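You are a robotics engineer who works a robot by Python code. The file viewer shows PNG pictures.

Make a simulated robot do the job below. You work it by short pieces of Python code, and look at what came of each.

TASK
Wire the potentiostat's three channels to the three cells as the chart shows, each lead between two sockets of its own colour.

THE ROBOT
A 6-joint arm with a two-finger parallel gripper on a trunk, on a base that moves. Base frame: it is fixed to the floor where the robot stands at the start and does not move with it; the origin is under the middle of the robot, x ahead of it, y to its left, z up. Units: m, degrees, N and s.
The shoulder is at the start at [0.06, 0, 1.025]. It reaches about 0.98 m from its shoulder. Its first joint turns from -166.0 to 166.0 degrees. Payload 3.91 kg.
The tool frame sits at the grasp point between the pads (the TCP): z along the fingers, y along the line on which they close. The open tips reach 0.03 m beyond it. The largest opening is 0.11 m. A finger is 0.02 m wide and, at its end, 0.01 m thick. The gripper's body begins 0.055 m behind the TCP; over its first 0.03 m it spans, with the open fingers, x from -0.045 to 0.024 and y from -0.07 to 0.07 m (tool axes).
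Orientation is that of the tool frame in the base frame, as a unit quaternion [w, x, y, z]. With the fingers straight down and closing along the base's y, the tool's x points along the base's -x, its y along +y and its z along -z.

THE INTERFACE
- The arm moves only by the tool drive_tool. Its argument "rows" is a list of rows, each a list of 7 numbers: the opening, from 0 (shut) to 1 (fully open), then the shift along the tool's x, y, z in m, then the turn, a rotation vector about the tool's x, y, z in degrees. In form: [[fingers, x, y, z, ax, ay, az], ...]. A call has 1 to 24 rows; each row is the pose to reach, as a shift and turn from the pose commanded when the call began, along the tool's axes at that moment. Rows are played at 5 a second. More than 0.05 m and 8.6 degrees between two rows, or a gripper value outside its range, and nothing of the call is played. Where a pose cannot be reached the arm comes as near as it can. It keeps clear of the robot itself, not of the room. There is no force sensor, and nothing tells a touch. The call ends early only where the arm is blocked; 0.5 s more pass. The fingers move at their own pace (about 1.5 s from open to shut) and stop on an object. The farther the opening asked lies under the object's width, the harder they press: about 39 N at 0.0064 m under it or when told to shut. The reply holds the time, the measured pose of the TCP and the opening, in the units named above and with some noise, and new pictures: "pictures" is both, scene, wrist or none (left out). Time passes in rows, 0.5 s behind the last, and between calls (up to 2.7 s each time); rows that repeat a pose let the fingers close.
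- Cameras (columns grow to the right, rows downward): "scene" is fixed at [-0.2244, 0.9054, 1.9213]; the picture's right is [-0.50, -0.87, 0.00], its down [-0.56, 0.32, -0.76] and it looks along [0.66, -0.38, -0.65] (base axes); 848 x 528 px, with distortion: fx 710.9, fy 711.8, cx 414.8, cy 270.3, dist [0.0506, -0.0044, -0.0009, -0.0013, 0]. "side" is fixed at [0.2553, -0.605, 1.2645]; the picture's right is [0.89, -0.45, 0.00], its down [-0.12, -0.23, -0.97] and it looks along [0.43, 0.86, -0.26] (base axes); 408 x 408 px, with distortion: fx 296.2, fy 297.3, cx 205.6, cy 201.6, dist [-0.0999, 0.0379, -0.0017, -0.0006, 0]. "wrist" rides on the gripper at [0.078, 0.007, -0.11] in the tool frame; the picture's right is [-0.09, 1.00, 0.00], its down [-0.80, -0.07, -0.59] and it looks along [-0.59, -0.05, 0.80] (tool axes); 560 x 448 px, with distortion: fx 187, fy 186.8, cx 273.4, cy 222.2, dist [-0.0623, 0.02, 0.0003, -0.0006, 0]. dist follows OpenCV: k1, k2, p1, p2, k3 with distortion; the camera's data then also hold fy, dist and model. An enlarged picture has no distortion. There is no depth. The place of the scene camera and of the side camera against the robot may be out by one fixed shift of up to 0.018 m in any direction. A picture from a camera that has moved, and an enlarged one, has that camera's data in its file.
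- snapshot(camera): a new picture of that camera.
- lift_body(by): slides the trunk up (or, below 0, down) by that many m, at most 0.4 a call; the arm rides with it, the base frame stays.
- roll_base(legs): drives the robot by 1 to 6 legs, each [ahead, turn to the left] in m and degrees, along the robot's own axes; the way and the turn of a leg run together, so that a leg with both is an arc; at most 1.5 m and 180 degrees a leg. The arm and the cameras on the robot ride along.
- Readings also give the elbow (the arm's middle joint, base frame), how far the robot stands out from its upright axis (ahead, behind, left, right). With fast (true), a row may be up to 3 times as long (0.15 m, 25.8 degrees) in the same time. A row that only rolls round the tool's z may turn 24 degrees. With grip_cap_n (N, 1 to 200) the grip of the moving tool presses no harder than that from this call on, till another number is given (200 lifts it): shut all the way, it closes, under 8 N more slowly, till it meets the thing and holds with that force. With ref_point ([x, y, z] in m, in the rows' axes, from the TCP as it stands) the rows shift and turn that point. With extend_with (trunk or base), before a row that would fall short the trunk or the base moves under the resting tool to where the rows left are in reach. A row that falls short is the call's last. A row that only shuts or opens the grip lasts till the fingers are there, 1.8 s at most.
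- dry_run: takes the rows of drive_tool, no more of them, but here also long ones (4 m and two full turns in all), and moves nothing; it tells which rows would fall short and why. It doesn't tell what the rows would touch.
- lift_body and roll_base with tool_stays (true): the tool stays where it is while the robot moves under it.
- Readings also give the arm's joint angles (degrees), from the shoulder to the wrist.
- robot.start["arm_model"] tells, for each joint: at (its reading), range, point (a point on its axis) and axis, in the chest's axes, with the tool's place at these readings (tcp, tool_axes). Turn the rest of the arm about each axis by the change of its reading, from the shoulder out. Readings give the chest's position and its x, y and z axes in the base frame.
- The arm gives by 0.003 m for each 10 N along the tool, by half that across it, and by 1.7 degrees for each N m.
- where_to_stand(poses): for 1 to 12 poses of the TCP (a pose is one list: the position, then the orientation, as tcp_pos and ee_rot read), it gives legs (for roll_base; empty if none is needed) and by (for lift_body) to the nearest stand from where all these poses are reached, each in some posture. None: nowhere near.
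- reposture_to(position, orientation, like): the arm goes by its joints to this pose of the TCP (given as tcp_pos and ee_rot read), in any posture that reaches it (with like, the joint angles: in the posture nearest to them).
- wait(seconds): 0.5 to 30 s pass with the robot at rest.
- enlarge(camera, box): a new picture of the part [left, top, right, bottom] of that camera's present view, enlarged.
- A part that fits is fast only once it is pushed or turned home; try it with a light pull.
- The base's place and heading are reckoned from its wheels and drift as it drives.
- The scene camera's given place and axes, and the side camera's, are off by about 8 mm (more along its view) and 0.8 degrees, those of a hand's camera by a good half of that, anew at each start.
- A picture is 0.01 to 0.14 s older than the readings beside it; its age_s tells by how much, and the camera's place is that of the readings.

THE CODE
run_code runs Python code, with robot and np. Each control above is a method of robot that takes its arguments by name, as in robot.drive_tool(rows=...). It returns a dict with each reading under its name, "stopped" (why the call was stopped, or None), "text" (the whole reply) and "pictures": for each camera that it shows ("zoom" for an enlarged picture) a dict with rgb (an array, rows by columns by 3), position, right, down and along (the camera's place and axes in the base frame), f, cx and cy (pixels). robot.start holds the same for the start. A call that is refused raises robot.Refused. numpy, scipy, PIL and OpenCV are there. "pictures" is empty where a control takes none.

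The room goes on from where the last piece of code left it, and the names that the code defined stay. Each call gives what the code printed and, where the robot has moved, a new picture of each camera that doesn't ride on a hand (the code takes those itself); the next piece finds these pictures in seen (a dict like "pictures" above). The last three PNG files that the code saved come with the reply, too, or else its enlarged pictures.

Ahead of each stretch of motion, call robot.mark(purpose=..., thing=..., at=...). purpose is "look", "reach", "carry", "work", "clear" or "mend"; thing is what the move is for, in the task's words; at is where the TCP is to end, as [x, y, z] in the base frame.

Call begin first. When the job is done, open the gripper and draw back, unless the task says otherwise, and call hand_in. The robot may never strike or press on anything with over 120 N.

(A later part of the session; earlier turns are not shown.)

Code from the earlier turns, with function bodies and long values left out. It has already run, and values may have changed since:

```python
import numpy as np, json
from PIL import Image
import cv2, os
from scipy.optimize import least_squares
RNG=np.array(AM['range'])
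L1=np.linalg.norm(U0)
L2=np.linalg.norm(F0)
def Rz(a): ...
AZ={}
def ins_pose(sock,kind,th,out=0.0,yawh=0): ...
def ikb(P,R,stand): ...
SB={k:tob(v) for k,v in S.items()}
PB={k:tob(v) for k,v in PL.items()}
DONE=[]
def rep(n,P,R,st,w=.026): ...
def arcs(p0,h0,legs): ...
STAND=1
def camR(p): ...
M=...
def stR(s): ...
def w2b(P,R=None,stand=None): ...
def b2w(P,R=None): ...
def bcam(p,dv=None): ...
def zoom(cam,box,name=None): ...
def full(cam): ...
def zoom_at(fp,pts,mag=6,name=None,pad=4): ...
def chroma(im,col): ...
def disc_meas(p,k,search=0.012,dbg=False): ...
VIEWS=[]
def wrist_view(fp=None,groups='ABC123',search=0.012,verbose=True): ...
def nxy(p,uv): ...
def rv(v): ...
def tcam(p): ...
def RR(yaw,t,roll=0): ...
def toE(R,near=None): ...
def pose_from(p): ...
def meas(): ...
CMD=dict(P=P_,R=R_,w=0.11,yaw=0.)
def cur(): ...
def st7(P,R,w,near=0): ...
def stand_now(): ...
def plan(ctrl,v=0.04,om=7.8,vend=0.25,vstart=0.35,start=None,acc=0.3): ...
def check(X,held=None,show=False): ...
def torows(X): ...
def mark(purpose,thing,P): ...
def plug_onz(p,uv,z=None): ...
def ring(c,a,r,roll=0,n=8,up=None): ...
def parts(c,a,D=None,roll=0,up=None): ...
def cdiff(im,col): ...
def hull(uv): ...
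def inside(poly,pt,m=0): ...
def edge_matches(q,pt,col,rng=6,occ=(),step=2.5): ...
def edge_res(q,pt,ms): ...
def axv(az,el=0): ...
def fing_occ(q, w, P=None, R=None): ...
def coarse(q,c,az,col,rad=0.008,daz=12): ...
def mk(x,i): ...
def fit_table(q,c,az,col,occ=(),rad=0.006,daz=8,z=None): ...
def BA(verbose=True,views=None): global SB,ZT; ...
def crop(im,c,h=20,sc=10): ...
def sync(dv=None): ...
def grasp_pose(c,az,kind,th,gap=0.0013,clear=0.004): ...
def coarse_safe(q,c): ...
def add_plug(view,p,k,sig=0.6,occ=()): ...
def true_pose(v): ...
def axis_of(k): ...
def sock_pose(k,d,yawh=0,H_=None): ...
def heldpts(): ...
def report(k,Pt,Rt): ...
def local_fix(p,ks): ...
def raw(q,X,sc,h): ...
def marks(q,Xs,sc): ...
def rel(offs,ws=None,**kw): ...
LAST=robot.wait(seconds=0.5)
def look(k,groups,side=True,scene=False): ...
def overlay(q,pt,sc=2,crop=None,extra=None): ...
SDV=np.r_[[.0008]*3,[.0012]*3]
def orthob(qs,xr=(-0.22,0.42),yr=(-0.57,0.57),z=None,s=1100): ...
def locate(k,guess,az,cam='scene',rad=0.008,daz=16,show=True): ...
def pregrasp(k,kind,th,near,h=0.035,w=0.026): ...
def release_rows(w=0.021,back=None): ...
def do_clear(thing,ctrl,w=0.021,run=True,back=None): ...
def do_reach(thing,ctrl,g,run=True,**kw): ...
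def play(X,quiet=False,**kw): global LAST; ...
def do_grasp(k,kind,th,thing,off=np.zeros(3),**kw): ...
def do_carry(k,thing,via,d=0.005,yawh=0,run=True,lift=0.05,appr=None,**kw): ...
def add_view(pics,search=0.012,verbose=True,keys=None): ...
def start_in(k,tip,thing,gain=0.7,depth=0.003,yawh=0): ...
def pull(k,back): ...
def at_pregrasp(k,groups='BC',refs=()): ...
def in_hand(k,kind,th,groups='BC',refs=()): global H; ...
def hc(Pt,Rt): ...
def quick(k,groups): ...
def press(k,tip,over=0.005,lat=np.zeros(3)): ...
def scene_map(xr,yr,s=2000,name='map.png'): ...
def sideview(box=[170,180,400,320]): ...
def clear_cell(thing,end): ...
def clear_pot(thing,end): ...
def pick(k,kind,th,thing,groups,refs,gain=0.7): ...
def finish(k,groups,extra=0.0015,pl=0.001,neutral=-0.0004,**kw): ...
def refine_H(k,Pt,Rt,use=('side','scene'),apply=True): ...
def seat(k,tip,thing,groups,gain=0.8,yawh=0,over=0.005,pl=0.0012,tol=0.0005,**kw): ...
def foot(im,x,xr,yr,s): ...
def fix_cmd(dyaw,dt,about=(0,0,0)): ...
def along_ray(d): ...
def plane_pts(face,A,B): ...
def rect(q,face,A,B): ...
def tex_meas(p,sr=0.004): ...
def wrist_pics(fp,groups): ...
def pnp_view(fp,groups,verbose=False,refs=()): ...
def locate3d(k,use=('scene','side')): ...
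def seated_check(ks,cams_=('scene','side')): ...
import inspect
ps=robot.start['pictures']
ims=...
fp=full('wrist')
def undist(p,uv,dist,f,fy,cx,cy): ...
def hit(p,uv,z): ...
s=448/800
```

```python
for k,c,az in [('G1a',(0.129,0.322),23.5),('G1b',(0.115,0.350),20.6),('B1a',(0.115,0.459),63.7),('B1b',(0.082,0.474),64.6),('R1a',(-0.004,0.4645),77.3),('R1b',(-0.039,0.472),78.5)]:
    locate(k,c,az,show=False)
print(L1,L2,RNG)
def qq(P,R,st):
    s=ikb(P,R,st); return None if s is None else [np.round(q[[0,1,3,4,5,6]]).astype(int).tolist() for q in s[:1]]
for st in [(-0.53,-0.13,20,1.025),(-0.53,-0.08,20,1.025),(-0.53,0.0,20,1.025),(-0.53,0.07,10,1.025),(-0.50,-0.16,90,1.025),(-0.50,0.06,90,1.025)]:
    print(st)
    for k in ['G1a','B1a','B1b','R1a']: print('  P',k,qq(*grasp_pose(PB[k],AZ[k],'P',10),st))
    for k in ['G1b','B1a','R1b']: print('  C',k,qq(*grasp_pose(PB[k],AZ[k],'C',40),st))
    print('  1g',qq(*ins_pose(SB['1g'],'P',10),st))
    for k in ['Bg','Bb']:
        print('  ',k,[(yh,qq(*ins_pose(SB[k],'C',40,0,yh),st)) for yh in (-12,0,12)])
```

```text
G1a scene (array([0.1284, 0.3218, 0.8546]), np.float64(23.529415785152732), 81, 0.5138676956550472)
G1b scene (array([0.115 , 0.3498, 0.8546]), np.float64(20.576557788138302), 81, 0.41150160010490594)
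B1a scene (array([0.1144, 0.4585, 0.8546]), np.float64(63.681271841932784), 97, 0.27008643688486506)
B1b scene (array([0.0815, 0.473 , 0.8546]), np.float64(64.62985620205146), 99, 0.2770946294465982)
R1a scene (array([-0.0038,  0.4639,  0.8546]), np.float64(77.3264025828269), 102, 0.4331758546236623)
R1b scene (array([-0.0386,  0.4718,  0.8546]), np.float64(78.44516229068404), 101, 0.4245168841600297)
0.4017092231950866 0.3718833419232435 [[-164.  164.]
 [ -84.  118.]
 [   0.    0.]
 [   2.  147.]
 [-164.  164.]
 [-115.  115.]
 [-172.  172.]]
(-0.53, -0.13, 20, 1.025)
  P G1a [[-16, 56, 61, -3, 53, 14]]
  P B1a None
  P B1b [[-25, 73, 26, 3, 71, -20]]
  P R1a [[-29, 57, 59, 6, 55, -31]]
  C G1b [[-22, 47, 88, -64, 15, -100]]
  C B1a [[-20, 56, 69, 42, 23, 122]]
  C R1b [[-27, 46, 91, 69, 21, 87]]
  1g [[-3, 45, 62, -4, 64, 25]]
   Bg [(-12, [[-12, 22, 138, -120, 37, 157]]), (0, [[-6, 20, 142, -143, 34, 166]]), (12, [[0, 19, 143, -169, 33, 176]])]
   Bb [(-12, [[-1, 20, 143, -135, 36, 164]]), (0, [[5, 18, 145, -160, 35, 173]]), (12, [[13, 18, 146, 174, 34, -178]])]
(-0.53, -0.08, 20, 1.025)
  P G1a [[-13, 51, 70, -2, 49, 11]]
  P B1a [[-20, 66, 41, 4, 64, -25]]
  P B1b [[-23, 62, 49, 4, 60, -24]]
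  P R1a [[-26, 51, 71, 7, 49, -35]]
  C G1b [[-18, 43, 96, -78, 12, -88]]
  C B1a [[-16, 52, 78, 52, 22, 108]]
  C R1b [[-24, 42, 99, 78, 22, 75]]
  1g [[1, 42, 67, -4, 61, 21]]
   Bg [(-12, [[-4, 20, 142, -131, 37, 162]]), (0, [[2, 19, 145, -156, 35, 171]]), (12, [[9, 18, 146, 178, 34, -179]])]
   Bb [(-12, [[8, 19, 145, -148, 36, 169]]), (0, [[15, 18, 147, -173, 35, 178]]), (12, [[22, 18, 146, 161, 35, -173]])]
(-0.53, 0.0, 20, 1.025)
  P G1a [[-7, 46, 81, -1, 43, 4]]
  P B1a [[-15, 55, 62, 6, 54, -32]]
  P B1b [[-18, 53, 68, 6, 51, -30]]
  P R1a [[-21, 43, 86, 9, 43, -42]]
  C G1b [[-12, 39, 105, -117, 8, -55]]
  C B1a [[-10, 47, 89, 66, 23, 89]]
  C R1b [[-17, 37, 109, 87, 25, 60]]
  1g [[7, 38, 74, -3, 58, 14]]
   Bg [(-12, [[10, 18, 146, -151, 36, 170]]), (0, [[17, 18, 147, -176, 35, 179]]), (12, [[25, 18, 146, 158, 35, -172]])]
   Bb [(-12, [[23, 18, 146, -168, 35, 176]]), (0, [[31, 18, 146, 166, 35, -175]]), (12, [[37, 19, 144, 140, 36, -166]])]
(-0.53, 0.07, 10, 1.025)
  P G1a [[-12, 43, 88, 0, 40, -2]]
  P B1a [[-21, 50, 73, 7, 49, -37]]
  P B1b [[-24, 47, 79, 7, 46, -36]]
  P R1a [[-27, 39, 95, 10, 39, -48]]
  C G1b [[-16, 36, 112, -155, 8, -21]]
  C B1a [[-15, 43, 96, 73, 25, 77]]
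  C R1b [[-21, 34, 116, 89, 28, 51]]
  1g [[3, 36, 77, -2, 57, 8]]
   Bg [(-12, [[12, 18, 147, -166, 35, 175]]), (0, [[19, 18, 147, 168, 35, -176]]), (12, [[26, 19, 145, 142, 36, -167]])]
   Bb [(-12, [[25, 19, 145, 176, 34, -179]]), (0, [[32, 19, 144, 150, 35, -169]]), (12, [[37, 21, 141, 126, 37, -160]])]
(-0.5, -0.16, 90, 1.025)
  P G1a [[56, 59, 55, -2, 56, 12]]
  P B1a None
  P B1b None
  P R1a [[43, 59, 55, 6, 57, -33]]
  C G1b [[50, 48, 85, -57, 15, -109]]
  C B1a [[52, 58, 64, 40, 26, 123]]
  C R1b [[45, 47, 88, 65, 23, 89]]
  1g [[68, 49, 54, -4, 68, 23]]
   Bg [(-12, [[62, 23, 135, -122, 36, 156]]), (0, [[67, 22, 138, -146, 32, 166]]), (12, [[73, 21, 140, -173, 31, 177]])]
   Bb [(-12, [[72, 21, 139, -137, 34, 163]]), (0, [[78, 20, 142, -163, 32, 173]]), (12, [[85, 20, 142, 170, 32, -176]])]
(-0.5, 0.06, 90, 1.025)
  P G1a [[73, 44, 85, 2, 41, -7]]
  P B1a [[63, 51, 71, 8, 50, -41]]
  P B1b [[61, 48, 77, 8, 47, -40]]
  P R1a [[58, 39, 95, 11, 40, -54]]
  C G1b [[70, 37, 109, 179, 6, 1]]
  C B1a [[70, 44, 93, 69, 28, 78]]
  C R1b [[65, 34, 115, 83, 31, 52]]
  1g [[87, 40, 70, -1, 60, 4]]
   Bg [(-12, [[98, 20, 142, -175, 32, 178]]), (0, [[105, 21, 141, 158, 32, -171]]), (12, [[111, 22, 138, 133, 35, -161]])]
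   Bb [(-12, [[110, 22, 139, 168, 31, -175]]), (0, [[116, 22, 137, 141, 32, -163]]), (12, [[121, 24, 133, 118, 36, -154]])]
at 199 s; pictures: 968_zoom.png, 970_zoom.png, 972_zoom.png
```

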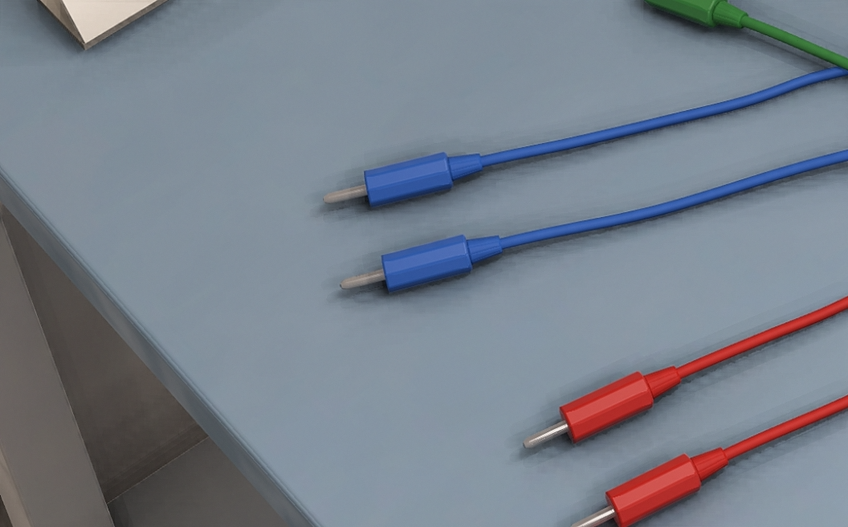

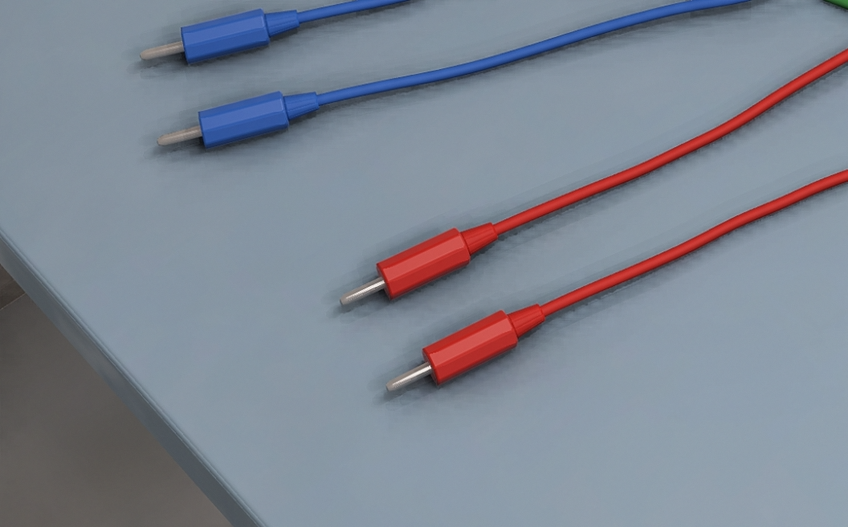

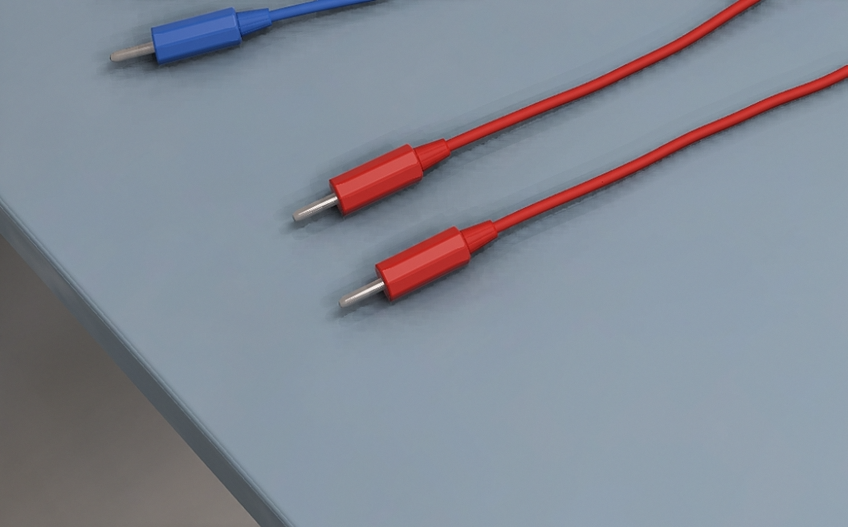

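```python
s0=stand_now(); legs=[[-0.09,85],[0.41,0]]
tr=arcs(s0[:2],s0[2],legs); print(tr[[20,49,-1]].round(3))
st2=(*tr[-1],1.025)
for k in ['G1a','B1a','B1b','R1a']: print('  P',k,qq(*grasp_pose(PB[k],AZ[k],'P',10),st2))
for k in ['G1b','B1a','R1b']: print('  C',k,qq(*grasp_pose(PB[k],AZ[k],'C',40),st2))
print('  1g',qq(*ins_pose(SB['1g'],'P',10),st2))
for k in ['Bg','Br','Bb']: print('  ',k,[(yh,qq(*ins_pose(SB[k],'C',40,0,yh),st2)) for yh in (0,6,12)])
Pk=np.array([0.09,-0.14,1.09]); Rk=RR(0,12)
for t_ in tr[[0,10,25,40,49,60,75,99]]: print(t_.round(2),qq(Pk,Rk,(*t_,1.025)))
# self-collision check: same chest-relative poses from the present stand
def equiv(P,R):
    Q=Rz(s0[2]-st2[2]); return Q@(P-np.array([st2[0],st2[1],0]))+np.array([s0[0],s0[1],0]),Q@R
for nm,(P,R) in dict(g=ins_pose(SB['1g'],'P',10),Bb=ins_pose(SB['Bb'],'C',40,0,8),G=grasp_pose(PB['G1a'],AZ['G1a'],'P',10)).items():
    Pe,Re=equiv(P,R); mid=np.r_[s0[0]+0.45,s0[1]-0.45,1.15,-45,10,0,.026]
    x=np.r_[Pe,toE(Re,-85),.026]
    print(nm,robot.dry_run(rows=torows([mid,x]))['text'][:500])
```

```text
[[-0.552 -0.334 36.519]
 [-0.576 -0.378 85.819]
 [-0.546  0.031 85.819]]
  P G1a [[67, 51, 71, 1, 48, -5]]
  P B1a [[58, 59, 54, 7, 59, -39]]
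  P B1b [[56, 56, 62, 7, 54, -39]]
  P R1a [[54, 45, 83, 10, 45, -52]]
  C G1b [[64, 42, 99, -139, 1, -40]]
  C B1a [[64, 50, 81, 59, 30, 90]]
  C R1b [[59, 39, 105, 76, 32, 62]]
  1g [[80, 48, 56, -1, 66, 6]]
   Bg [(0, [[95, 23, 135, 166, 29, -173]]), (6, [[98, 24, 134, 152, 30, -167]]), (12, [[100, 24, 133, 138, 31, -160]])]
   Br [(0, [[100, 24, 134, 157, 29, -169]]), (6, [[103, 24, 133, 143, 30, -162]]), (12, [[105, 25, 131, 131, 32, -157]])]
   Bb [(0, [[105, 25, 132, 149, 29, -165]]), (6, [[108, 25, 131, 135, 30, -158]]), (12, [[110, 26, 129, 123, 33, -153]])]
[-0.52 -0.32  2.52] [[-17, 21, 90, -5, 58, 22]]
[-0.54 -0.33 19.52] [[2, 23, 87, -4, 59, 19]]
[-0.56 -0.34 45.02] [[29, 28, 79, -4, 62, 17]]
[-0.57 -0.36 70.52] [[55, 34, 69, -3, 65, 17]]
[-0.58 -0.38 85.82] [[70, 38, 63, -4, 68, 17]]
[-0.57 -0.29 85.82] [[78, 33, 70, -2, 65, 9]]
[-0.56 -0.17 85.82] [[89, 31, 74, 1, 63, -4]]
[-0.55  0.03 85.82] [[107, 35, 66, 5, 67, -23]]
g every row is in reach
Bb every row is in reach
G every row is in reach
at 199 s; pictures: scene, side
```

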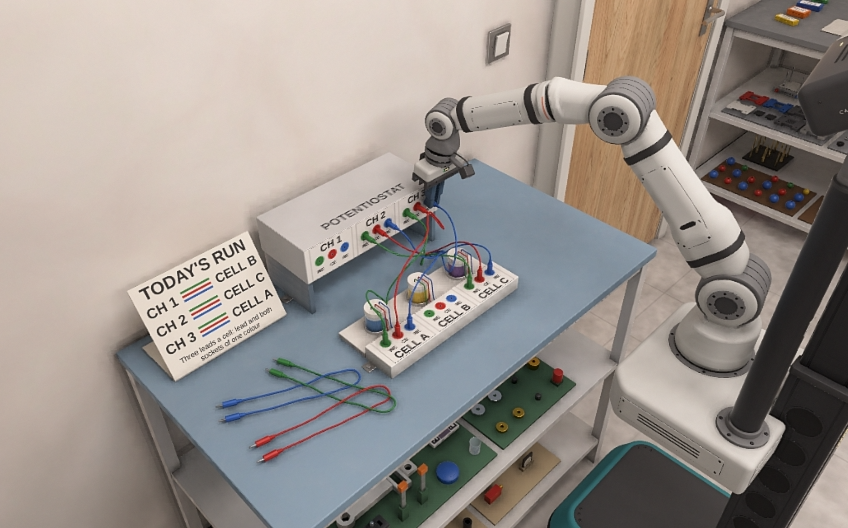

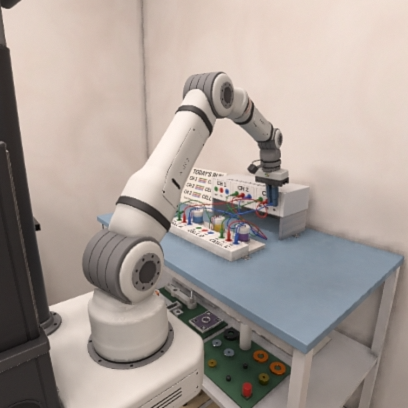

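```python
def marg(P,R,st):
    s=ikb(P,R,st)
    if s is None: return -50,None
    q=s[0]; return min(q[3]-35,147-q[3]+8,164-abs(q[4]),172-abs(q[6]),(abs(q[5])-5)*2.5),q
out=[]
for X_ in (-0.495,-0.52,-0.55,-0.58):
  for Y_ in np.arange(-0.2,0.06,0.025):
    for z_ in (0.88,0.92,0.96,1.0,1.025):
        st=(X_,Y_,88,z_); ms={}
        for k in ['G1a','B1b','R1a']: ms['P'+k]=marg(*grasp_pose(PB[k],AZ[k],'P',14),st)[0]
        for k in ['G1b','B1a','R1b']: ms['C'+k]=marg(*grasp_pose(PB[k],AZ[k],'C',42),st)[0]
        ms['1g']=marg(np.array([0.13,0.159,1.07]),RR(0,14),st)[0]
        for k in ['Bg','Br','Bb']: ms[k]=max(marg(*ins_pose(SB[k],'C',42,0,yh),st)[0] for yh in (-14,-7,0,7,14))
        out.append((min(ms.values()),st,min(ms,key=ms.get)))
out.sort(key=lambda o:-o[0])
for o in out[:12]: print(round(o[0],1),np.round(o[1],3),o[2])
st=out[0][1]
for k in ['G1a','B1a','B1b','R1a']: print('  P',k,qq(*grasp_pose(PB[k],AZ[k],'P',14),st))
for k in ['G1b','B1a','R1b']: print('  C',k,qq(*grasp_pose(PB[k],AZ[k],'C',42),st))
print('  1g',qq(*ins_pose(SB['1g'],'P',14),st))
for k in ['Bg','Br','Bb']: print('  ',k,[(yh,qq(*ins_pose(SB[k],'C',42,0,yh),st)) for yh in (-14,-7,7,14)])
```

```text
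20.6 [-0.495 -0.05  88.     0.88 ] Br
20.0 [-0.495 -0.025 88.     0.88 ] CG1b
17.8 [-0.495 -0.075 88.     0.92 ] Br
17.4 [-0.52  -0.025 88.     0.88 ] 1g
16.7 [-0.52 -0.05 88.    0.92] CG1b
15.9 [-0.495 -0.    88.     0.88 ] CG1b
15.4 [-0.495 -0.1   88.     0.96 ] Bb
15.1 [-0.495 -0.075 88.     0.88 ] PB1b
14.4 [-0.495 -0.05  88.     0.92 ] CG1b
13.2 [-0.52  -0.075 88.     0.96 ] CG1b
13.0 [-0.52 -0.05 88.    0.88] PB1b
12.6 [-0.55  -0.025 88.     0.92 ] PB1b
  P G1a [[61, 38, 72, -1, 56, 4]]
  P B1a [[54, 51, 49, 7, 68, -31]]
  P B1b [[51, 47, 56, 7, 65, -30]]
  P R1a [[48, 36, 76, 10, 57, -42]]
  C G1b [[56, 28, 98, -30, 15, -142]]
  C B1a [[58, 38, 80, 43, 33, 115]]
  C R1b [[52, 26, 102, 57, 32, 94]]
  1g [[75, 37, 54, -3, 75, 14]]
   Bg [(-14, [[76, -1, 134, -85, 19, 103]]), (-7, [[80, -2, 135, -93, 11, 103]]), (7, [[88, -2, 136, 106, 5, -110]]), (14, [[91, -1, 135, 91, 13, -103]])]
   Br [(-14, [[82, -1, 135, -89, 15, 103]]), (-7, [[86, -2, 136, -100, 7, 106]]), (7, [[94, -2, 135, 95, 9, -104]]), (14, [[97, -1, 134, 87, 17, -103]])]
   Bb [(-14, [[88, -2, 135, -94, 10, 103]]), (-7, [[92, -2, 136, -124, 3, 126]]), (7, [[100, -1, 135, 90, 14, -102]]), (14, [[103, 0, 133, 84, 21, -104]])]
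at 199 s; pictures: none, as the robot has not moved
```

```python
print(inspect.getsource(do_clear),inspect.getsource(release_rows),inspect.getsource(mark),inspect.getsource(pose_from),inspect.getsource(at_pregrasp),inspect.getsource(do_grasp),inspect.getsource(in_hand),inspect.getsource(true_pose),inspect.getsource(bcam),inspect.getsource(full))
legs=[[-0.07,70],[0.305,17]]
tr=arcs(s0[:2],s0[2],legs); print(tr[[20,49,-1]].round(3))
corn=np.array([[0.25,-0.205],[0.28,-0.13],[0,-0.263],[-0.25,-0.205]])
print('max X of base',max((t_[0]+corn[:,0]*np.cos(np.radians(t_[2]))-corn[:,1]*np.sin(np.radians(t_[2]))).max() for t_ in tr))
Pk=np.array([0.09,0.0,1.10]); Rk=RR(5,14)
for t_ in tr[[0,25,49,75,99]]: print(t_.round(2),qq(Pk,Rk,(*t_,1.025)))
st=(*tr[-1],0.93); print(qq(Pk,Rk,st))
for k in ['G1a','B1a','B1b','R1a']: print('  P',k,qq(*grasp_pose(PB[k],AZ[k],'P',14),st))
for k in ['G1b','B1a','R1b']: print('  C',k,qq(*grasp_pose(PB[k],AZ[k],'C',40),st))
print('  1g',qq(*ins_pose(SB['1g'],'P',14),st),qq(np.array([0.13,0.159,1.07]),RR(0,14),st))
for k in ['Bg','Br','Bb']: print('  ',k,[(yh,qq(*ins_pose(SB[k],'C',40,0,yh),st)) for yh in (-14,-7,7,14)])
```

```text
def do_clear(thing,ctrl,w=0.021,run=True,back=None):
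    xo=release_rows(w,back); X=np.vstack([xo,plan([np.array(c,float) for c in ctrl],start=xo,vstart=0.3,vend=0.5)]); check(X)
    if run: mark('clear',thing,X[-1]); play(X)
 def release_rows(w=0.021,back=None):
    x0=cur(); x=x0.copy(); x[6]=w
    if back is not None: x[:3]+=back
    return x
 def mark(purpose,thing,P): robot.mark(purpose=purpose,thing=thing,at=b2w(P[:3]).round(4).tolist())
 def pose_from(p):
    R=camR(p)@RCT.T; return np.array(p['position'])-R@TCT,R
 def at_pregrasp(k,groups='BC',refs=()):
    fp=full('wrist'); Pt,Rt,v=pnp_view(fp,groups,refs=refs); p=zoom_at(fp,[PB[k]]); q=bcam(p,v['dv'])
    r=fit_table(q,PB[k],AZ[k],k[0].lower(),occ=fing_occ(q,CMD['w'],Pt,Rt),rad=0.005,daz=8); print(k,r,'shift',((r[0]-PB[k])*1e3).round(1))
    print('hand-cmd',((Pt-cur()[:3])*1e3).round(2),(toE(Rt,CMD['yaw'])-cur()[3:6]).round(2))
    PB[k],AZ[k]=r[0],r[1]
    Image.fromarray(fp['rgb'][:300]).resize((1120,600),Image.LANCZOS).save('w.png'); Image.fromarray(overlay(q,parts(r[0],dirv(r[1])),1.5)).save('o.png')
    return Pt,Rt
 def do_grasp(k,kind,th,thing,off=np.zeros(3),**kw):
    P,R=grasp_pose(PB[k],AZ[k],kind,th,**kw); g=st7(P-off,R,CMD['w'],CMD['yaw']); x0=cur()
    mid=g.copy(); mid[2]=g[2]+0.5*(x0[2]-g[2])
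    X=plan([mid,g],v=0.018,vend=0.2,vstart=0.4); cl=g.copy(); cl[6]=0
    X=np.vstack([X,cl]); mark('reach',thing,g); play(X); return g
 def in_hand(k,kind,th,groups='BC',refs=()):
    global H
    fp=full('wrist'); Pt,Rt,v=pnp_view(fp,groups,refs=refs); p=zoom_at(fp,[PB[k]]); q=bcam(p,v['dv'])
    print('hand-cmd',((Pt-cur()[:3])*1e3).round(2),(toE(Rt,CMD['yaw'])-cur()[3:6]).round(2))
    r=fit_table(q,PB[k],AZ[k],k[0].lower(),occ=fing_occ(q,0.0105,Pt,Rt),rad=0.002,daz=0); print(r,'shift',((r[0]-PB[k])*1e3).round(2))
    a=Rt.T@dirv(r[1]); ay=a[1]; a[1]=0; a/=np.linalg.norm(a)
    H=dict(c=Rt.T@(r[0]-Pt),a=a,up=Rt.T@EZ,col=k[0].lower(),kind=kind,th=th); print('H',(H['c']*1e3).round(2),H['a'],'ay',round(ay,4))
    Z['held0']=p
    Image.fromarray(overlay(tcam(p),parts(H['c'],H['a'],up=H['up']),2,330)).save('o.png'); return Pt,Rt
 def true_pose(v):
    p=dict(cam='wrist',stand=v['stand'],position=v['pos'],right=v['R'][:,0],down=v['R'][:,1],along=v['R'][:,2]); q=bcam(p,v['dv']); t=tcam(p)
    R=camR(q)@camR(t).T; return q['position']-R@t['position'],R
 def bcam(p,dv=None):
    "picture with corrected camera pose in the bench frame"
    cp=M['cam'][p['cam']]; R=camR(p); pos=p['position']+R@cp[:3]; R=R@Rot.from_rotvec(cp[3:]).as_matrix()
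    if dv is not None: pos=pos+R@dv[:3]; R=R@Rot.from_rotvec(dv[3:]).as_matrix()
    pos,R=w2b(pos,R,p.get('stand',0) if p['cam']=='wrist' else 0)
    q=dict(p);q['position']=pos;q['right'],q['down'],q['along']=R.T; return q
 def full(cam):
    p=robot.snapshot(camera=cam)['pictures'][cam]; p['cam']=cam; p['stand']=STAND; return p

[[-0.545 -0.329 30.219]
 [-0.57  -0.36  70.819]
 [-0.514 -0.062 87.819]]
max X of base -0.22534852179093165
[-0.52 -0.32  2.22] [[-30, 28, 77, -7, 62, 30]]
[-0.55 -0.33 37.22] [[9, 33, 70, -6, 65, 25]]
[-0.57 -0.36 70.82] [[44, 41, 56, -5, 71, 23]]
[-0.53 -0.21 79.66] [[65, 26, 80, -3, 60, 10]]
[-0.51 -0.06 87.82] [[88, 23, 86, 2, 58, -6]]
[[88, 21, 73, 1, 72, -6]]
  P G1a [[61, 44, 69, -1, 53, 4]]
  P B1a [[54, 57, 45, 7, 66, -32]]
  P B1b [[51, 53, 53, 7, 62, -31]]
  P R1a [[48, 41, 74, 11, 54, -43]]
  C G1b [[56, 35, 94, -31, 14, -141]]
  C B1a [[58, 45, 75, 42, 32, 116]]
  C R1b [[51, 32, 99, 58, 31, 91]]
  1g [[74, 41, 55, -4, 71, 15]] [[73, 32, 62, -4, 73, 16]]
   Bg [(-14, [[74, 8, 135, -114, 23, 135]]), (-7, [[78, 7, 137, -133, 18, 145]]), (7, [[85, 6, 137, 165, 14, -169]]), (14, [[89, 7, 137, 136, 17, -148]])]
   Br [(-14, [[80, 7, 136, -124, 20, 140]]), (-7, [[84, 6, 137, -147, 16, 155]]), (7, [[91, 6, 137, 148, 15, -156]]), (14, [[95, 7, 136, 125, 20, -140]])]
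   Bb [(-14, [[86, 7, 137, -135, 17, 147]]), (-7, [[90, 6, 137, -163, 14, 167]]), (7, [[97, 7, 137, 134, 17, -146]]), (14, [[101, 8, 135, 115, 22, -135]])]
at 199 s; pictures: none, as the robot has not moved
```

```python
x0=cur()
ctrl=[x0+[-0.012,0,.035,0,0,0,.021],x0+[-0.025,0.002,0.078,0,1,0,.026],np.r_[0.115,-0.08,1.10,3,13,0,.026],np.r_[0.09,0.0,1.10,5,14,0,.026]]
do_clear('blue lead',ctrl,run=False)
do_clear('blue lead',ctrl)
print(DONE); seated_check(['3b','Ab','3r','3g'])
```

```text
rows 9 maxstep [4. 3. 0. 1. 1. 2. 3.] min|q6| 57.0 maxq4 79.0 end [-32.  28.   0.  77.  -7.  63.  30.]
{'fing': (0.0035, '3b', 0), 'body': (0.0417, 'pot', 0), 'arm': (0.128, 'pot', 0)}
rows 9 maxstep [4. 3. 0. 1. 1. 2. 3.] min|q6| 57.0 maxq4 79.0 end [-32.  28.   0.  77.  -7.  63.  30.]
{'fing': (0.0035, '3b', 0), 'body': (0.0417, 'pot', 0), 'arm': (0.128, 'pot', 0)}
t 201.7 err mm [ 1.2 -0.8  0.5] w 0.0259 q [-31.5, 28.0, 0.0, 77.2, -7.0, 62.2, 30.1] chest z 1.0243
['Cb', '2b', 'Cr', '2r', 'Cg', '2g', '3g', '3r', 'Ag', 'Ar', 'Ab', '3b']
3b stands out mm: ['scene -0.6 (n67)', 'side -1.2 (n18)']
Ab stands out mm: ['scene -0.2 (n61)', 'side -1.0 (n46)']
3r stands out mm: ['scene -0.5 (n62)', 'side +0.8 (n19)']
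3g stands out mm: ['scene -1.1 (n59)', 'side -2.3 (n10)']
at 202 s; pictures: scene, side, 985_zoom.png, 986_zoom.png, 987_zoom.png
```

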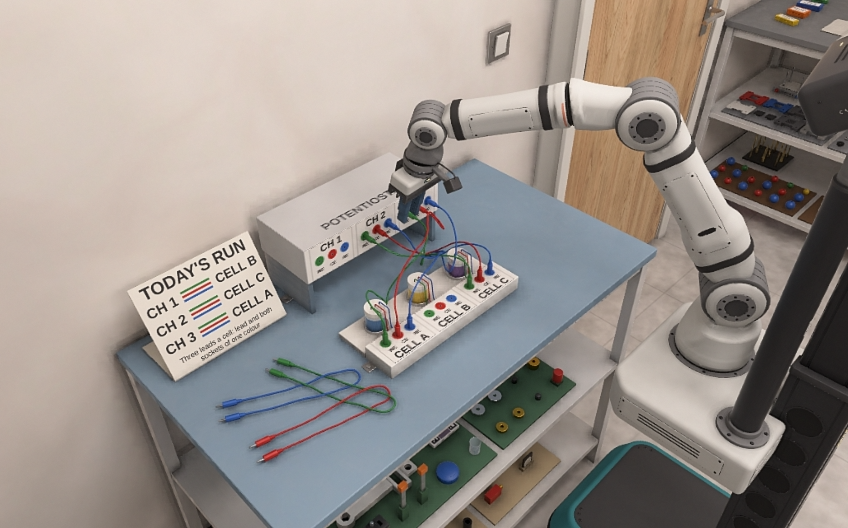

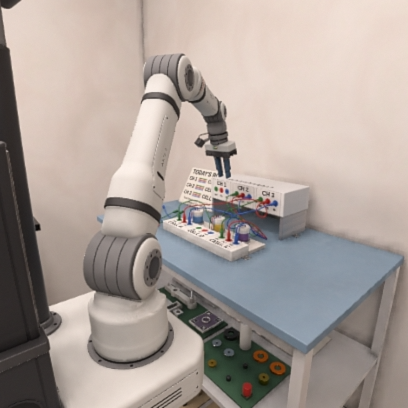

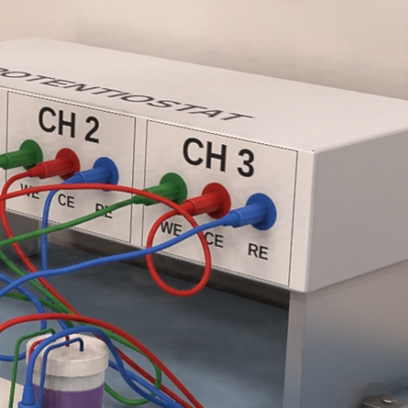

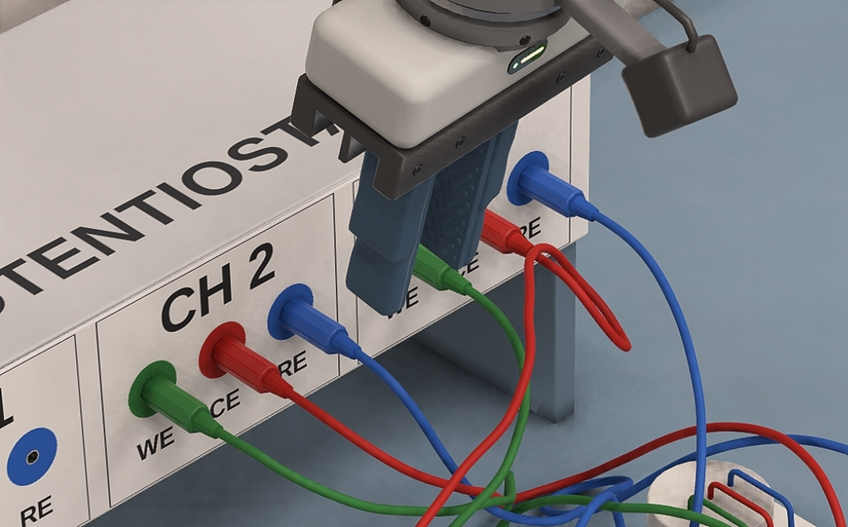

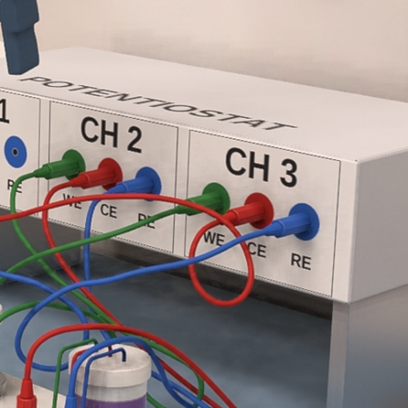

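```python
g,pre=pregrasp('G1a','P',12,20,h=0.03)
mark('reach','green lead',g)
r=robot.roll_base(legs=[[-0.07,70],[0.305,17]],tool_stays=True); LAST=r
print(r['text']); print(stand_now())
if not r['stopped']:
    r=robot.lift_body(by=-0.10,tool_stays=True); LAST=r; print(r['text']); print(stand_now())
```

```text
time: 218.7
tcp_pos: [0.8246, 0.3082, 1.1007]
ee_rot: [0.12, -0.133, 0.984, 0.019]
grip_width: 0.0259
joint angles: [89.4, 16.9, 0.0, 94.1, 2.0, 55.0, -6.4]
elbow: [0.4232, 0.2332, 1.3968]
trunk travel left (down, up): [-0.45, 0.16]
robot x, y, heading: [0.2827, 0.148, 99.1]
stands out: [0.26, 0.26, 0.263, 0.592]
chest position: [0.2834, 0.1465, 1.0249]
chest axes: [[-0.1621, 0.9868, 0.0002], [-0.9868, -0.1621, 0.0], [0.0, -0.0002, 1.0]]
(np.float64(-0.45891089334519236), np.float64(-0.059667104270337584), np.float64(86.79821434080596), np.float64(1.0249))
time: 220.9
tcp_pos: [0.8247, 0.3081, 1.1011]
ee_rot: [0.121, -0.133, 0.983, 0.019]
grip_width: 0.0259
joint angles: [89.4, 14.9, 0.0, 81.5, 1.7, 69.6, -5.8]
elbow: [0.4097, 0.2323, 1.3049]
trunk travel left (down, up): [-0.35, 0.26]
robot x, y, heading: [0.2827, 0.1481, 99.1]
stands out: [0.26, 0.26, 0.263, 0.592]
chest position: [0.2827, 0.1465, 0.927]
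chest axes: [[-0.1618, 0.9868, 0.0001], [-0.9868, -0.1618, 0.0], [0.0, 0.0, 1.0]]
(np.float64(-0.4595942201833481), np.float64(-0.059515234483164425), np.float64(86.78125253299727), np.float64(0.927))
at 221 s; pictures: scene, side
```

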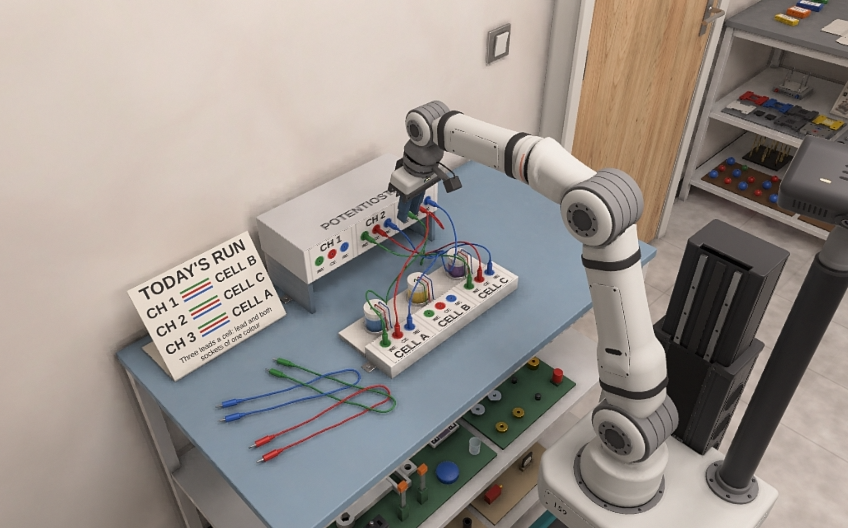

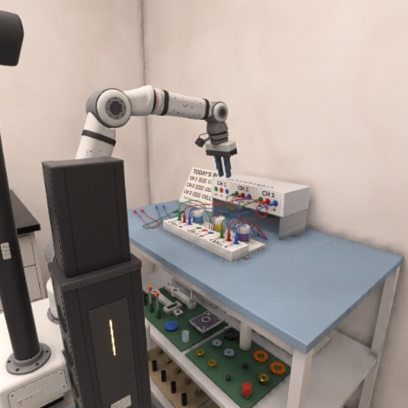

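```python
fs=full('scene')
v=add_view([zoom_at(fs,[SB['Br']]),zoom_at(fs,[SB['1r']])],0.006); VIEWS.pop()
for k in ['G1a','R1b']: locate(k,PB[k],AZ[k],show=False)
a=zoom('scene',[430,380,668,528]); b=zoom('side',[0,250,158,408])
Image.fromarray(np.hstack([a['rgb'],np.array(Image.fromarray(b['rgb']).resize((528,528)))])).save('gap.png')
fp=full('wrist'); Image.fromarray(fp['rgb']).resize((1120,896),Image.LANCZOS).save('w.png')
print(w2b(*pose_from(fp))[0],toE(w2b(*pose_from(fp))[1],5))
```

```text
Bg(0.1,-0.2 r11.6 n120) Br(0.1,-0.2 r11.6 n120) Bb(0.0,-0.2 r11.6 n120) 1g(0.1,-0.1 r11.6 n120) 1r(0.1,-0.1 r11.6 n120) 1b(0.0,-0.1 r11.6 n120)
G1a scene (array([0.1283, 0.3218, 0.8546]), np.float64(23.615848919183605), 81, 0.5523754281225636)
R1b scene (array([-0.0387,  0.4717,  0.8546]), np.float64(78.49632425218692), 101, 0.4984465952559873)
Traceback (most recent call last):
  File "code103", line 5, in <module>
    Image.fromarray(np.hstack([a['rgb'],np.array(Image.fromarray(b['rgb']).resize((528,528)))])).save('gap.png')
                    ~~~~~~~~~^^^^^^^^^^^^^^^^^^^^^^^^^^^^^^^^^^^^^^^^^^^^^^^^^^^^^^^^^^^^^^^^^^
ValueError: all the input array dimensions except for the concatenation axis must match exactly, but along dimension 0, the array at index 0 has size 527 and the array at index 1 has size 528
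at 221 s; pictures: 998_zoom.png, 999_zoom.png, 1000_zoom.png
```

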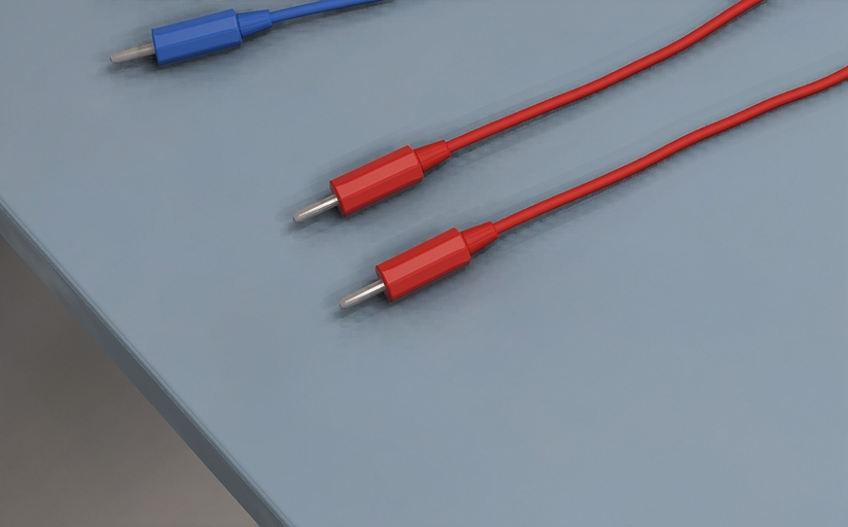

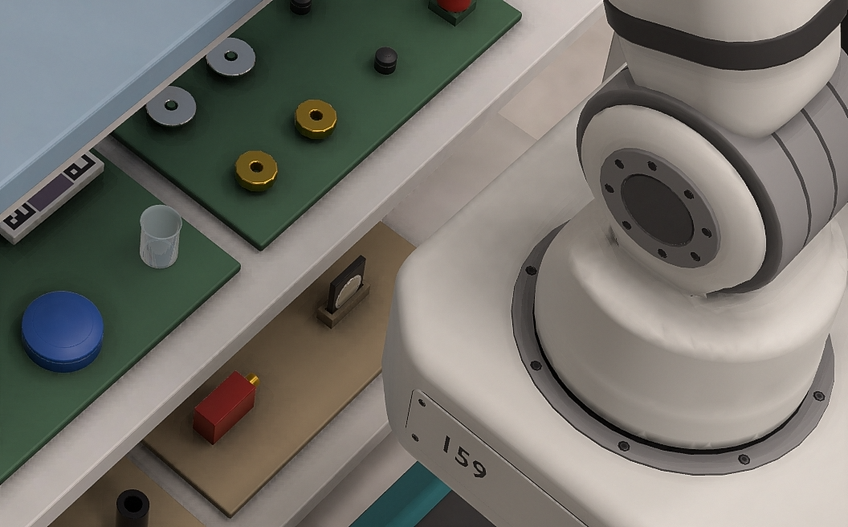

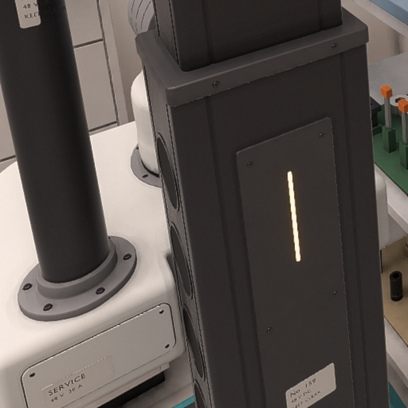

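```python
STAND=2; M['st'][2]=M['st'][1].copy()
fp=full('wrist'); Image.fromarray(fp['rgb']).resize((1120,896),Image.LANCZOS).save('w.png')
print(w2b(*pose_from(fp))[0],toE(w2b(*pose_from(fp))[1],5))
v=wrist_view(fp,'B1',search=0.014)
print(SDV)
```

```text
[ 0.1024 -0.0185  1.1001] [ 2.8397 14.1578  0.3862]

[0.0008 0.0008 0.0008 0.0012 0.0012 0.0012]
at 221 s; pictures: w.png
```

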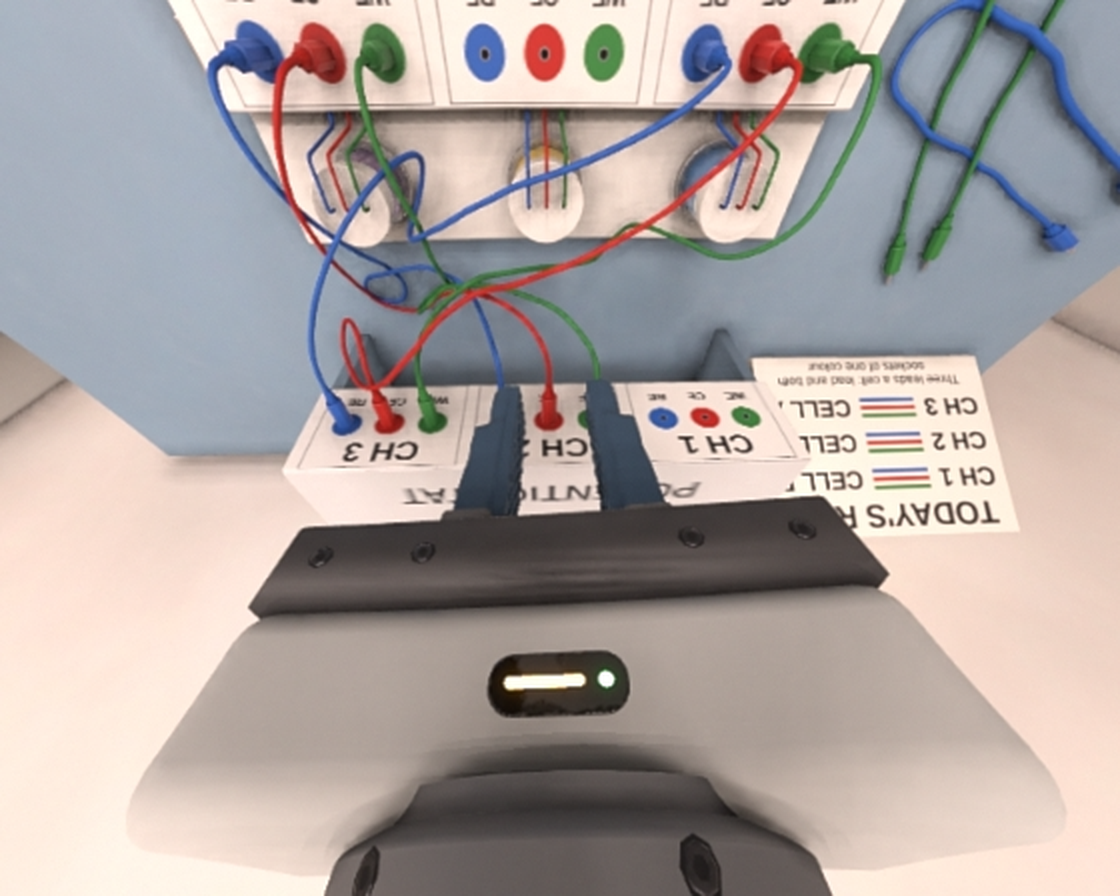

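```python
Pw,Rw=pose_from(fp); th2=M['st'][1][2]-np.radians(5-2.84)
M['st'][2]=np.r_[Pw[:2]-(Rz(np.degrees(th2))@np.array([0.09,0,0]))[:2],th2]
print(w2b(Pw),toE(w2b(Pw,Rw)[1],5))
V2=[]
def fit_stand(views):
    def f(x):
        M['st'][2]=x[:3].copy(); r=[]
        for j,v in enumerate(views):
            dv=x[3+6*j:9+6*j]; p=dict(cam='wrist',stand=2,position=v['pos'],right=v['R'][:,0],down=v['R'][:,1],along=v['R'][:,2]); q=bcam(p,dv)
            ks=list(v['ms']); W=np.array([SB[k] for k in ks]); xy=np.array([v['ms'][k]['xy'] for k in ks]); sg=np.array([v['ms'][k]['sig'] for k in ks])
            c=(W-q['position'])@camR(q); r+=[((c[:,:2]/c[:,2:]-xy)/np.hypot(sg,0.00004/c[:,2])[:,None]).ravel(),dv/SDV]
        return np.concatenate(r)
    s=least_squares(f,np.r_[M['st'][2],np.zeros(6*len(views))],x_scale=1e-3); f(s.x)
    for j,v in enumerate(views): v['dv']=s.x[3+6*j:9+6*j]
    print('st2',M['st'][2],'res',np.abs(s.fun).max().round(2),s.fun.std().round(2)); print((s.x[3:].reshape(-1,6)*1e3).round(2))
for i in range(5):
    fp=full('wrist'); v=wrist_view(fp,'B1',search=0.012 if i==0 else 0.006); V2.append(v); fit_stand(V2)
print(stand_now())
```

```text
[0.09   0.     1.1001] [ 4.9997 14.1578  0.3862]
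Bg(-0.7,1.3 r11.5 n120) Br(-0.6,1.5 r11.6 n120) Bb(-0.4,1.6 r11.5 n120) 1g(-2.1,3.5 r11.7 n120) 1r(-2.0,3.2 r11.6 n120) 1b(-1.8,2.9 r11.6 n120)
st2 [0.7332 0.2935 0.186 ] res 0.87 0.33
[[ 0.03  0.7  -0.58 -0.03 -0.24 -0.29]]
Bg(-0.0,-0.0 r11.5 n120) Br(-0.0,0.1 r11.6 n120) Bb(-0.0,0.2 r11.5 n120) 1g(-0.8,-0.0 r11.6 n120) 1r(-0.8,-0.0 r11.5 n120) 1b(-0.8,-0.0 r11.6 n120)
st2 [0.7332 0.2935 0.1859] res 0.9 0.31
[[ 0.03  0.72 -0.55 -0.04 -0.31 -0.2 ]
 [ 0.02  0.63 -0.58 -0.18 -0.09 -0.29]]
Bg(-0.1,-0.0 r11.5 n120) Br(-0.1,0.1 r11.6 n120) Bb(-0.0,0.2 r11.5 n120) 1g(-0.8,0.0 r11.6 n120) 1r(-0.9,0.0 r11.6 n120) 1b(-0.9,0.0 r11.6 n120)
st2 [0.7332 0.2935 0.1858] res 0.91 0.31
[[ 0.03  0.73 -0.54 -0.04 -0.33 -0.18]
 [ 0.02  0.64 -0.57 -0.19 -0.11 -0.27]
 [ 0.02  0.66 -0.58 -0.18 -0.13 -0.25]]
Bg(-0.1,-0.0 r11.5 n120) Br(-0.1,0.1 r11.6 n120) Bb(-0.1,0.2 r11.5 n120) 1g(-0.8,0.0 r11.6 n120) 1r(-0.9,0.1 r11.6 n120) 1b(-0.9,0.0 r11.6 n120)
st2 [0.7332 0.2935 0.1858] res 0.91 0.3
[[ 0.03  0.73 -0.54 -0.04 -0.34 -0.17]
 [ 0.02  0.64 -0.57 -0.19 -0.11 -0.25]
 [ 0.02  0.66 -0.58 -0.18 -0.14 -0.23]
 [ 0.02  0.66 -0.58 -0.18 -0.14 -0.24]]
Bg(-0.1,-0.0 r11.5 n120) Br(-0.1,0.1 r11.6 n120) Bb(-0.1,0.2 r11.5 n120) 1g(-0.9,0.1 r11.6 n120) 1r(-0.9,0.1 r11.6 n120) 1b(-0.9,0.0 r11.6 n120)
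st2 [0.7332 0.2935 0.1858] res 0.92 0.3
[[ 0.04  0.73 -0.53 -0.04 -0.34 -0.16]
 [ 0.02  0.65 -0.56 -0.19 -0.12 -0.25]
 [ 0.03  0.66 -0.57 -0.18 -0.14 -0.23]
 [ 0.03  0.66 -0.57 -0.18 -0.14 -0.23]
 [ 0.02  0.66 -0.57 -0.19 -0.13 -0.22]]
(np.float64(-0.4699248083124227), np.float64(-0.06126762619153178), np.float64(88.66474361167452), np.float64(0.927))
at 221 s; pictures: 1015_zoom.png, 1017_zoom.png, 1018_zoom.png
```

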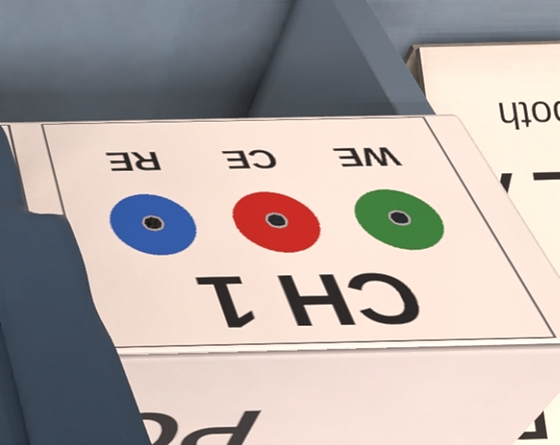

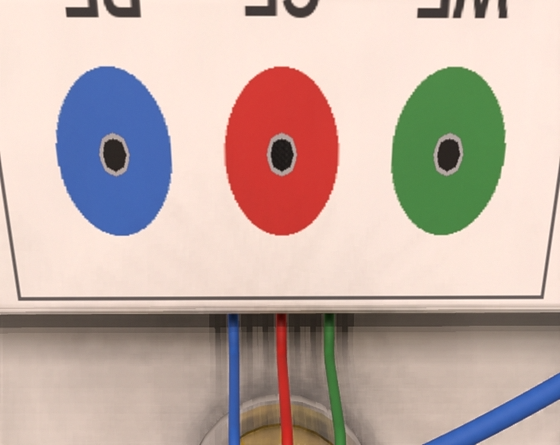

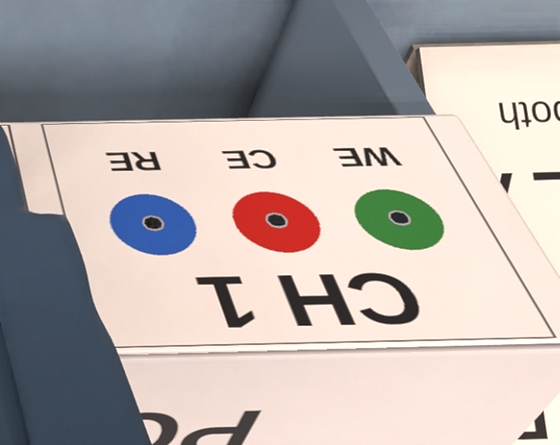

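```python
Pt,Rt=true_pose(V2[-1]); e=toE(Rt,5); print(Pt,e)
CMD['P'],CMD['R']=b2w(Pt,RR(e[0],14.1,0.1)); CMD['yaw']=e[0]; print(cur())
st=stand_now()
for k in ['G1a','B1a','B1b','R1a']: print('  P',k,qq(*grasp_pose(PB[k],AZ[k],'P',12),st))
for k in ['G1b','B1a','R1b']: print('  C',k,qq(*grasp_pose(PB[k],AZ[k],'C',40),st))
print('  1g',qq(*ins_pose(SB['1g'],'P',12),st),qq(np.array([0.13,0.159,1.07]),RR(0,12),st))
for th in (40,45):
  for k in ['Bg','Br','Bb']: print('  ',th,k,[(yh,qq(*ins_pose(SB[k],'C',th,0.005,yh),st)) for yh in (-14,-7,14)])
g,pre=pregrasp('G1a','P',12,20,h=0.03)
rep('G1a',g[:3],RR(*g[3:6]),st); print(g)
X=do_reach('green lead',[np.r_[0.085,0.17,1.10,12,13,0,.026],np.r_[0.11,0.31,1.03,21,12,0,.026],pre+[0,0,.03,0,0,0,0],pre],g,vend=0.15,run=False); print(X[:,:4].round(3))
```

```text
[ 0.0904 -0.0018  1.101 ] [ 4.7254 14.1672  0.3707]
[ 0.0904 -0.0018  1.101   4.7254 14.1     0.1     0.026 ]
  P G1a [[60, 39, 78, -1, 51, 6]]
  P B1a [[52, 51, 56, 6, 63, -29]]
  P B1b [[50, 47, 62, 6, 60, -28]]
  P R1a [[46, 37, 81, 9, 52, -39]]
  C G1b [[55, 30, 102, -44, 12, -127]]
  C B1a [[56, 39, 85, 46, 28, 113]]
  C R1b [[49, 28, 105, 62, 27, 89]]
  1g [[74, 34, 66, -3, 69, 16]] [[73, 26, 70, -3, 72, 17]]
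   40 Bg [(-14, [[73, 2, 141, -112, 24, 133]]), (-7, [[77, 1, 143, -130, 18, 143]]), (14, [[90, 0, 143, 135, 17, -147]])]
   40 Br [(-14, [[80, 1, 142, -121, 20, 138]]), (-7, [[84, 0, 143, -145, 16, 153]]), (14, [[97, 1, 142, 122, 20, -139]])]
   40 Bb [(-14, [[86, 0, 143, -134, 17, 146]]), (-7, [[91, 0, 143, -164, 14, 168]]), (14, [[103, 2, 141, 112, 23, -134]])]
   45 Bg [(-14, [[75, 1, 139, -94, 19, 115]]), (-7, [[78, 0, 140, -107, 13, 120]]), (14, [[90, 0, 140, 111, 11, -122]])]
   45 Br [(-14, [[81, 1, 140, -101, 16, 117]]), (-7, [[84, 0, 140, -120, 9, 129]]), (14, [[96, 0, 140, 101, 15, -117]])]
   45 Bb [(-14, [[87, 0, 140, -110, 12, 122]]), (-7, [[91, 0, 141, -147, 6, 150]]), (14, [[102, 1, 139, 94, 19, -115]])]
G1a (array([60, 39, 78, -1, 51,  6]), True) {'fing': (0.0013, 'table'), 'body': (0.0748, 'pot'), 'arm': (0.1023, 'pot')}
[ 0.1217  0.3189  0.8813 23.6158 12.      0.      0.026 ]
rows 14 maxstep [4. 3. 0. 2. 1. 3. 2.] min|q6| 55.0 maxq4 82.0 end [60. 38.  0. 75. -1. 55.  6.]
{'fing': (0.0313, 'table', 13), 'body': (0.0666, 'pot', 9), 'arm': (0.1142, 'pot', 13)}
[[ 0.09   0.017  1.101  5.521]
 [ 0.089  0.047  1.1    6.822]
 [ 0.089  0.084  1.097  8.502]
 [ 0.09   0.121  1.093 10.25 ]
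 [ 0.091  0.158  1.086 12.078]
 [ 0.094  0.193  1.076 13.995]
 [ 0.097  0.228  1.062 15.998]
 [ 0.103  0.259  1.042 18.048]
 [ 0.109  0.285  1.016 20.033]
 [ 0.115  0.304  0.985 21.775]
 [ 0.119  0.315  0.955 22.924]
 [ 0.121  0.318  0.931 23.448]
 [ 0.122  0.319  0.917 23.601]
 [ 0.122  0.319  0.911 23.616]]
at 221 s; pictures: none, as the robot has not moved
```

```python
mark('reach','green lead',g); play(X)
Pt,Rt=at_pregrasp('G1a','A1',['G1b','B1a','B1b','R1a','R1b'])
```

```text
t 223.9 err mm [ 1.6 -1.9 -0.2] w 0.0259 q [60.0, 37.5, 0.0, 75.5, -1.3, 54.8, 5.8] chest z 0.927
pnp ['G1b', 'B1a', 'B1b'] +0 dv [-0.37  0.18 -0.62 -0.03  0.05  0.26] res 0.74 0.48
G1a (array([0.1282, 0.3216, 0.8546]), np.float64(24.1576949284863), 178, 0.4307726070892564) shift [-0.1 -0.2  0. ]
hand-cmd [-0.4  -0.76 -0.27] [-0.21  0.17  0.06]
at 224 s; pictures: scene, side, w.png, o.png
```

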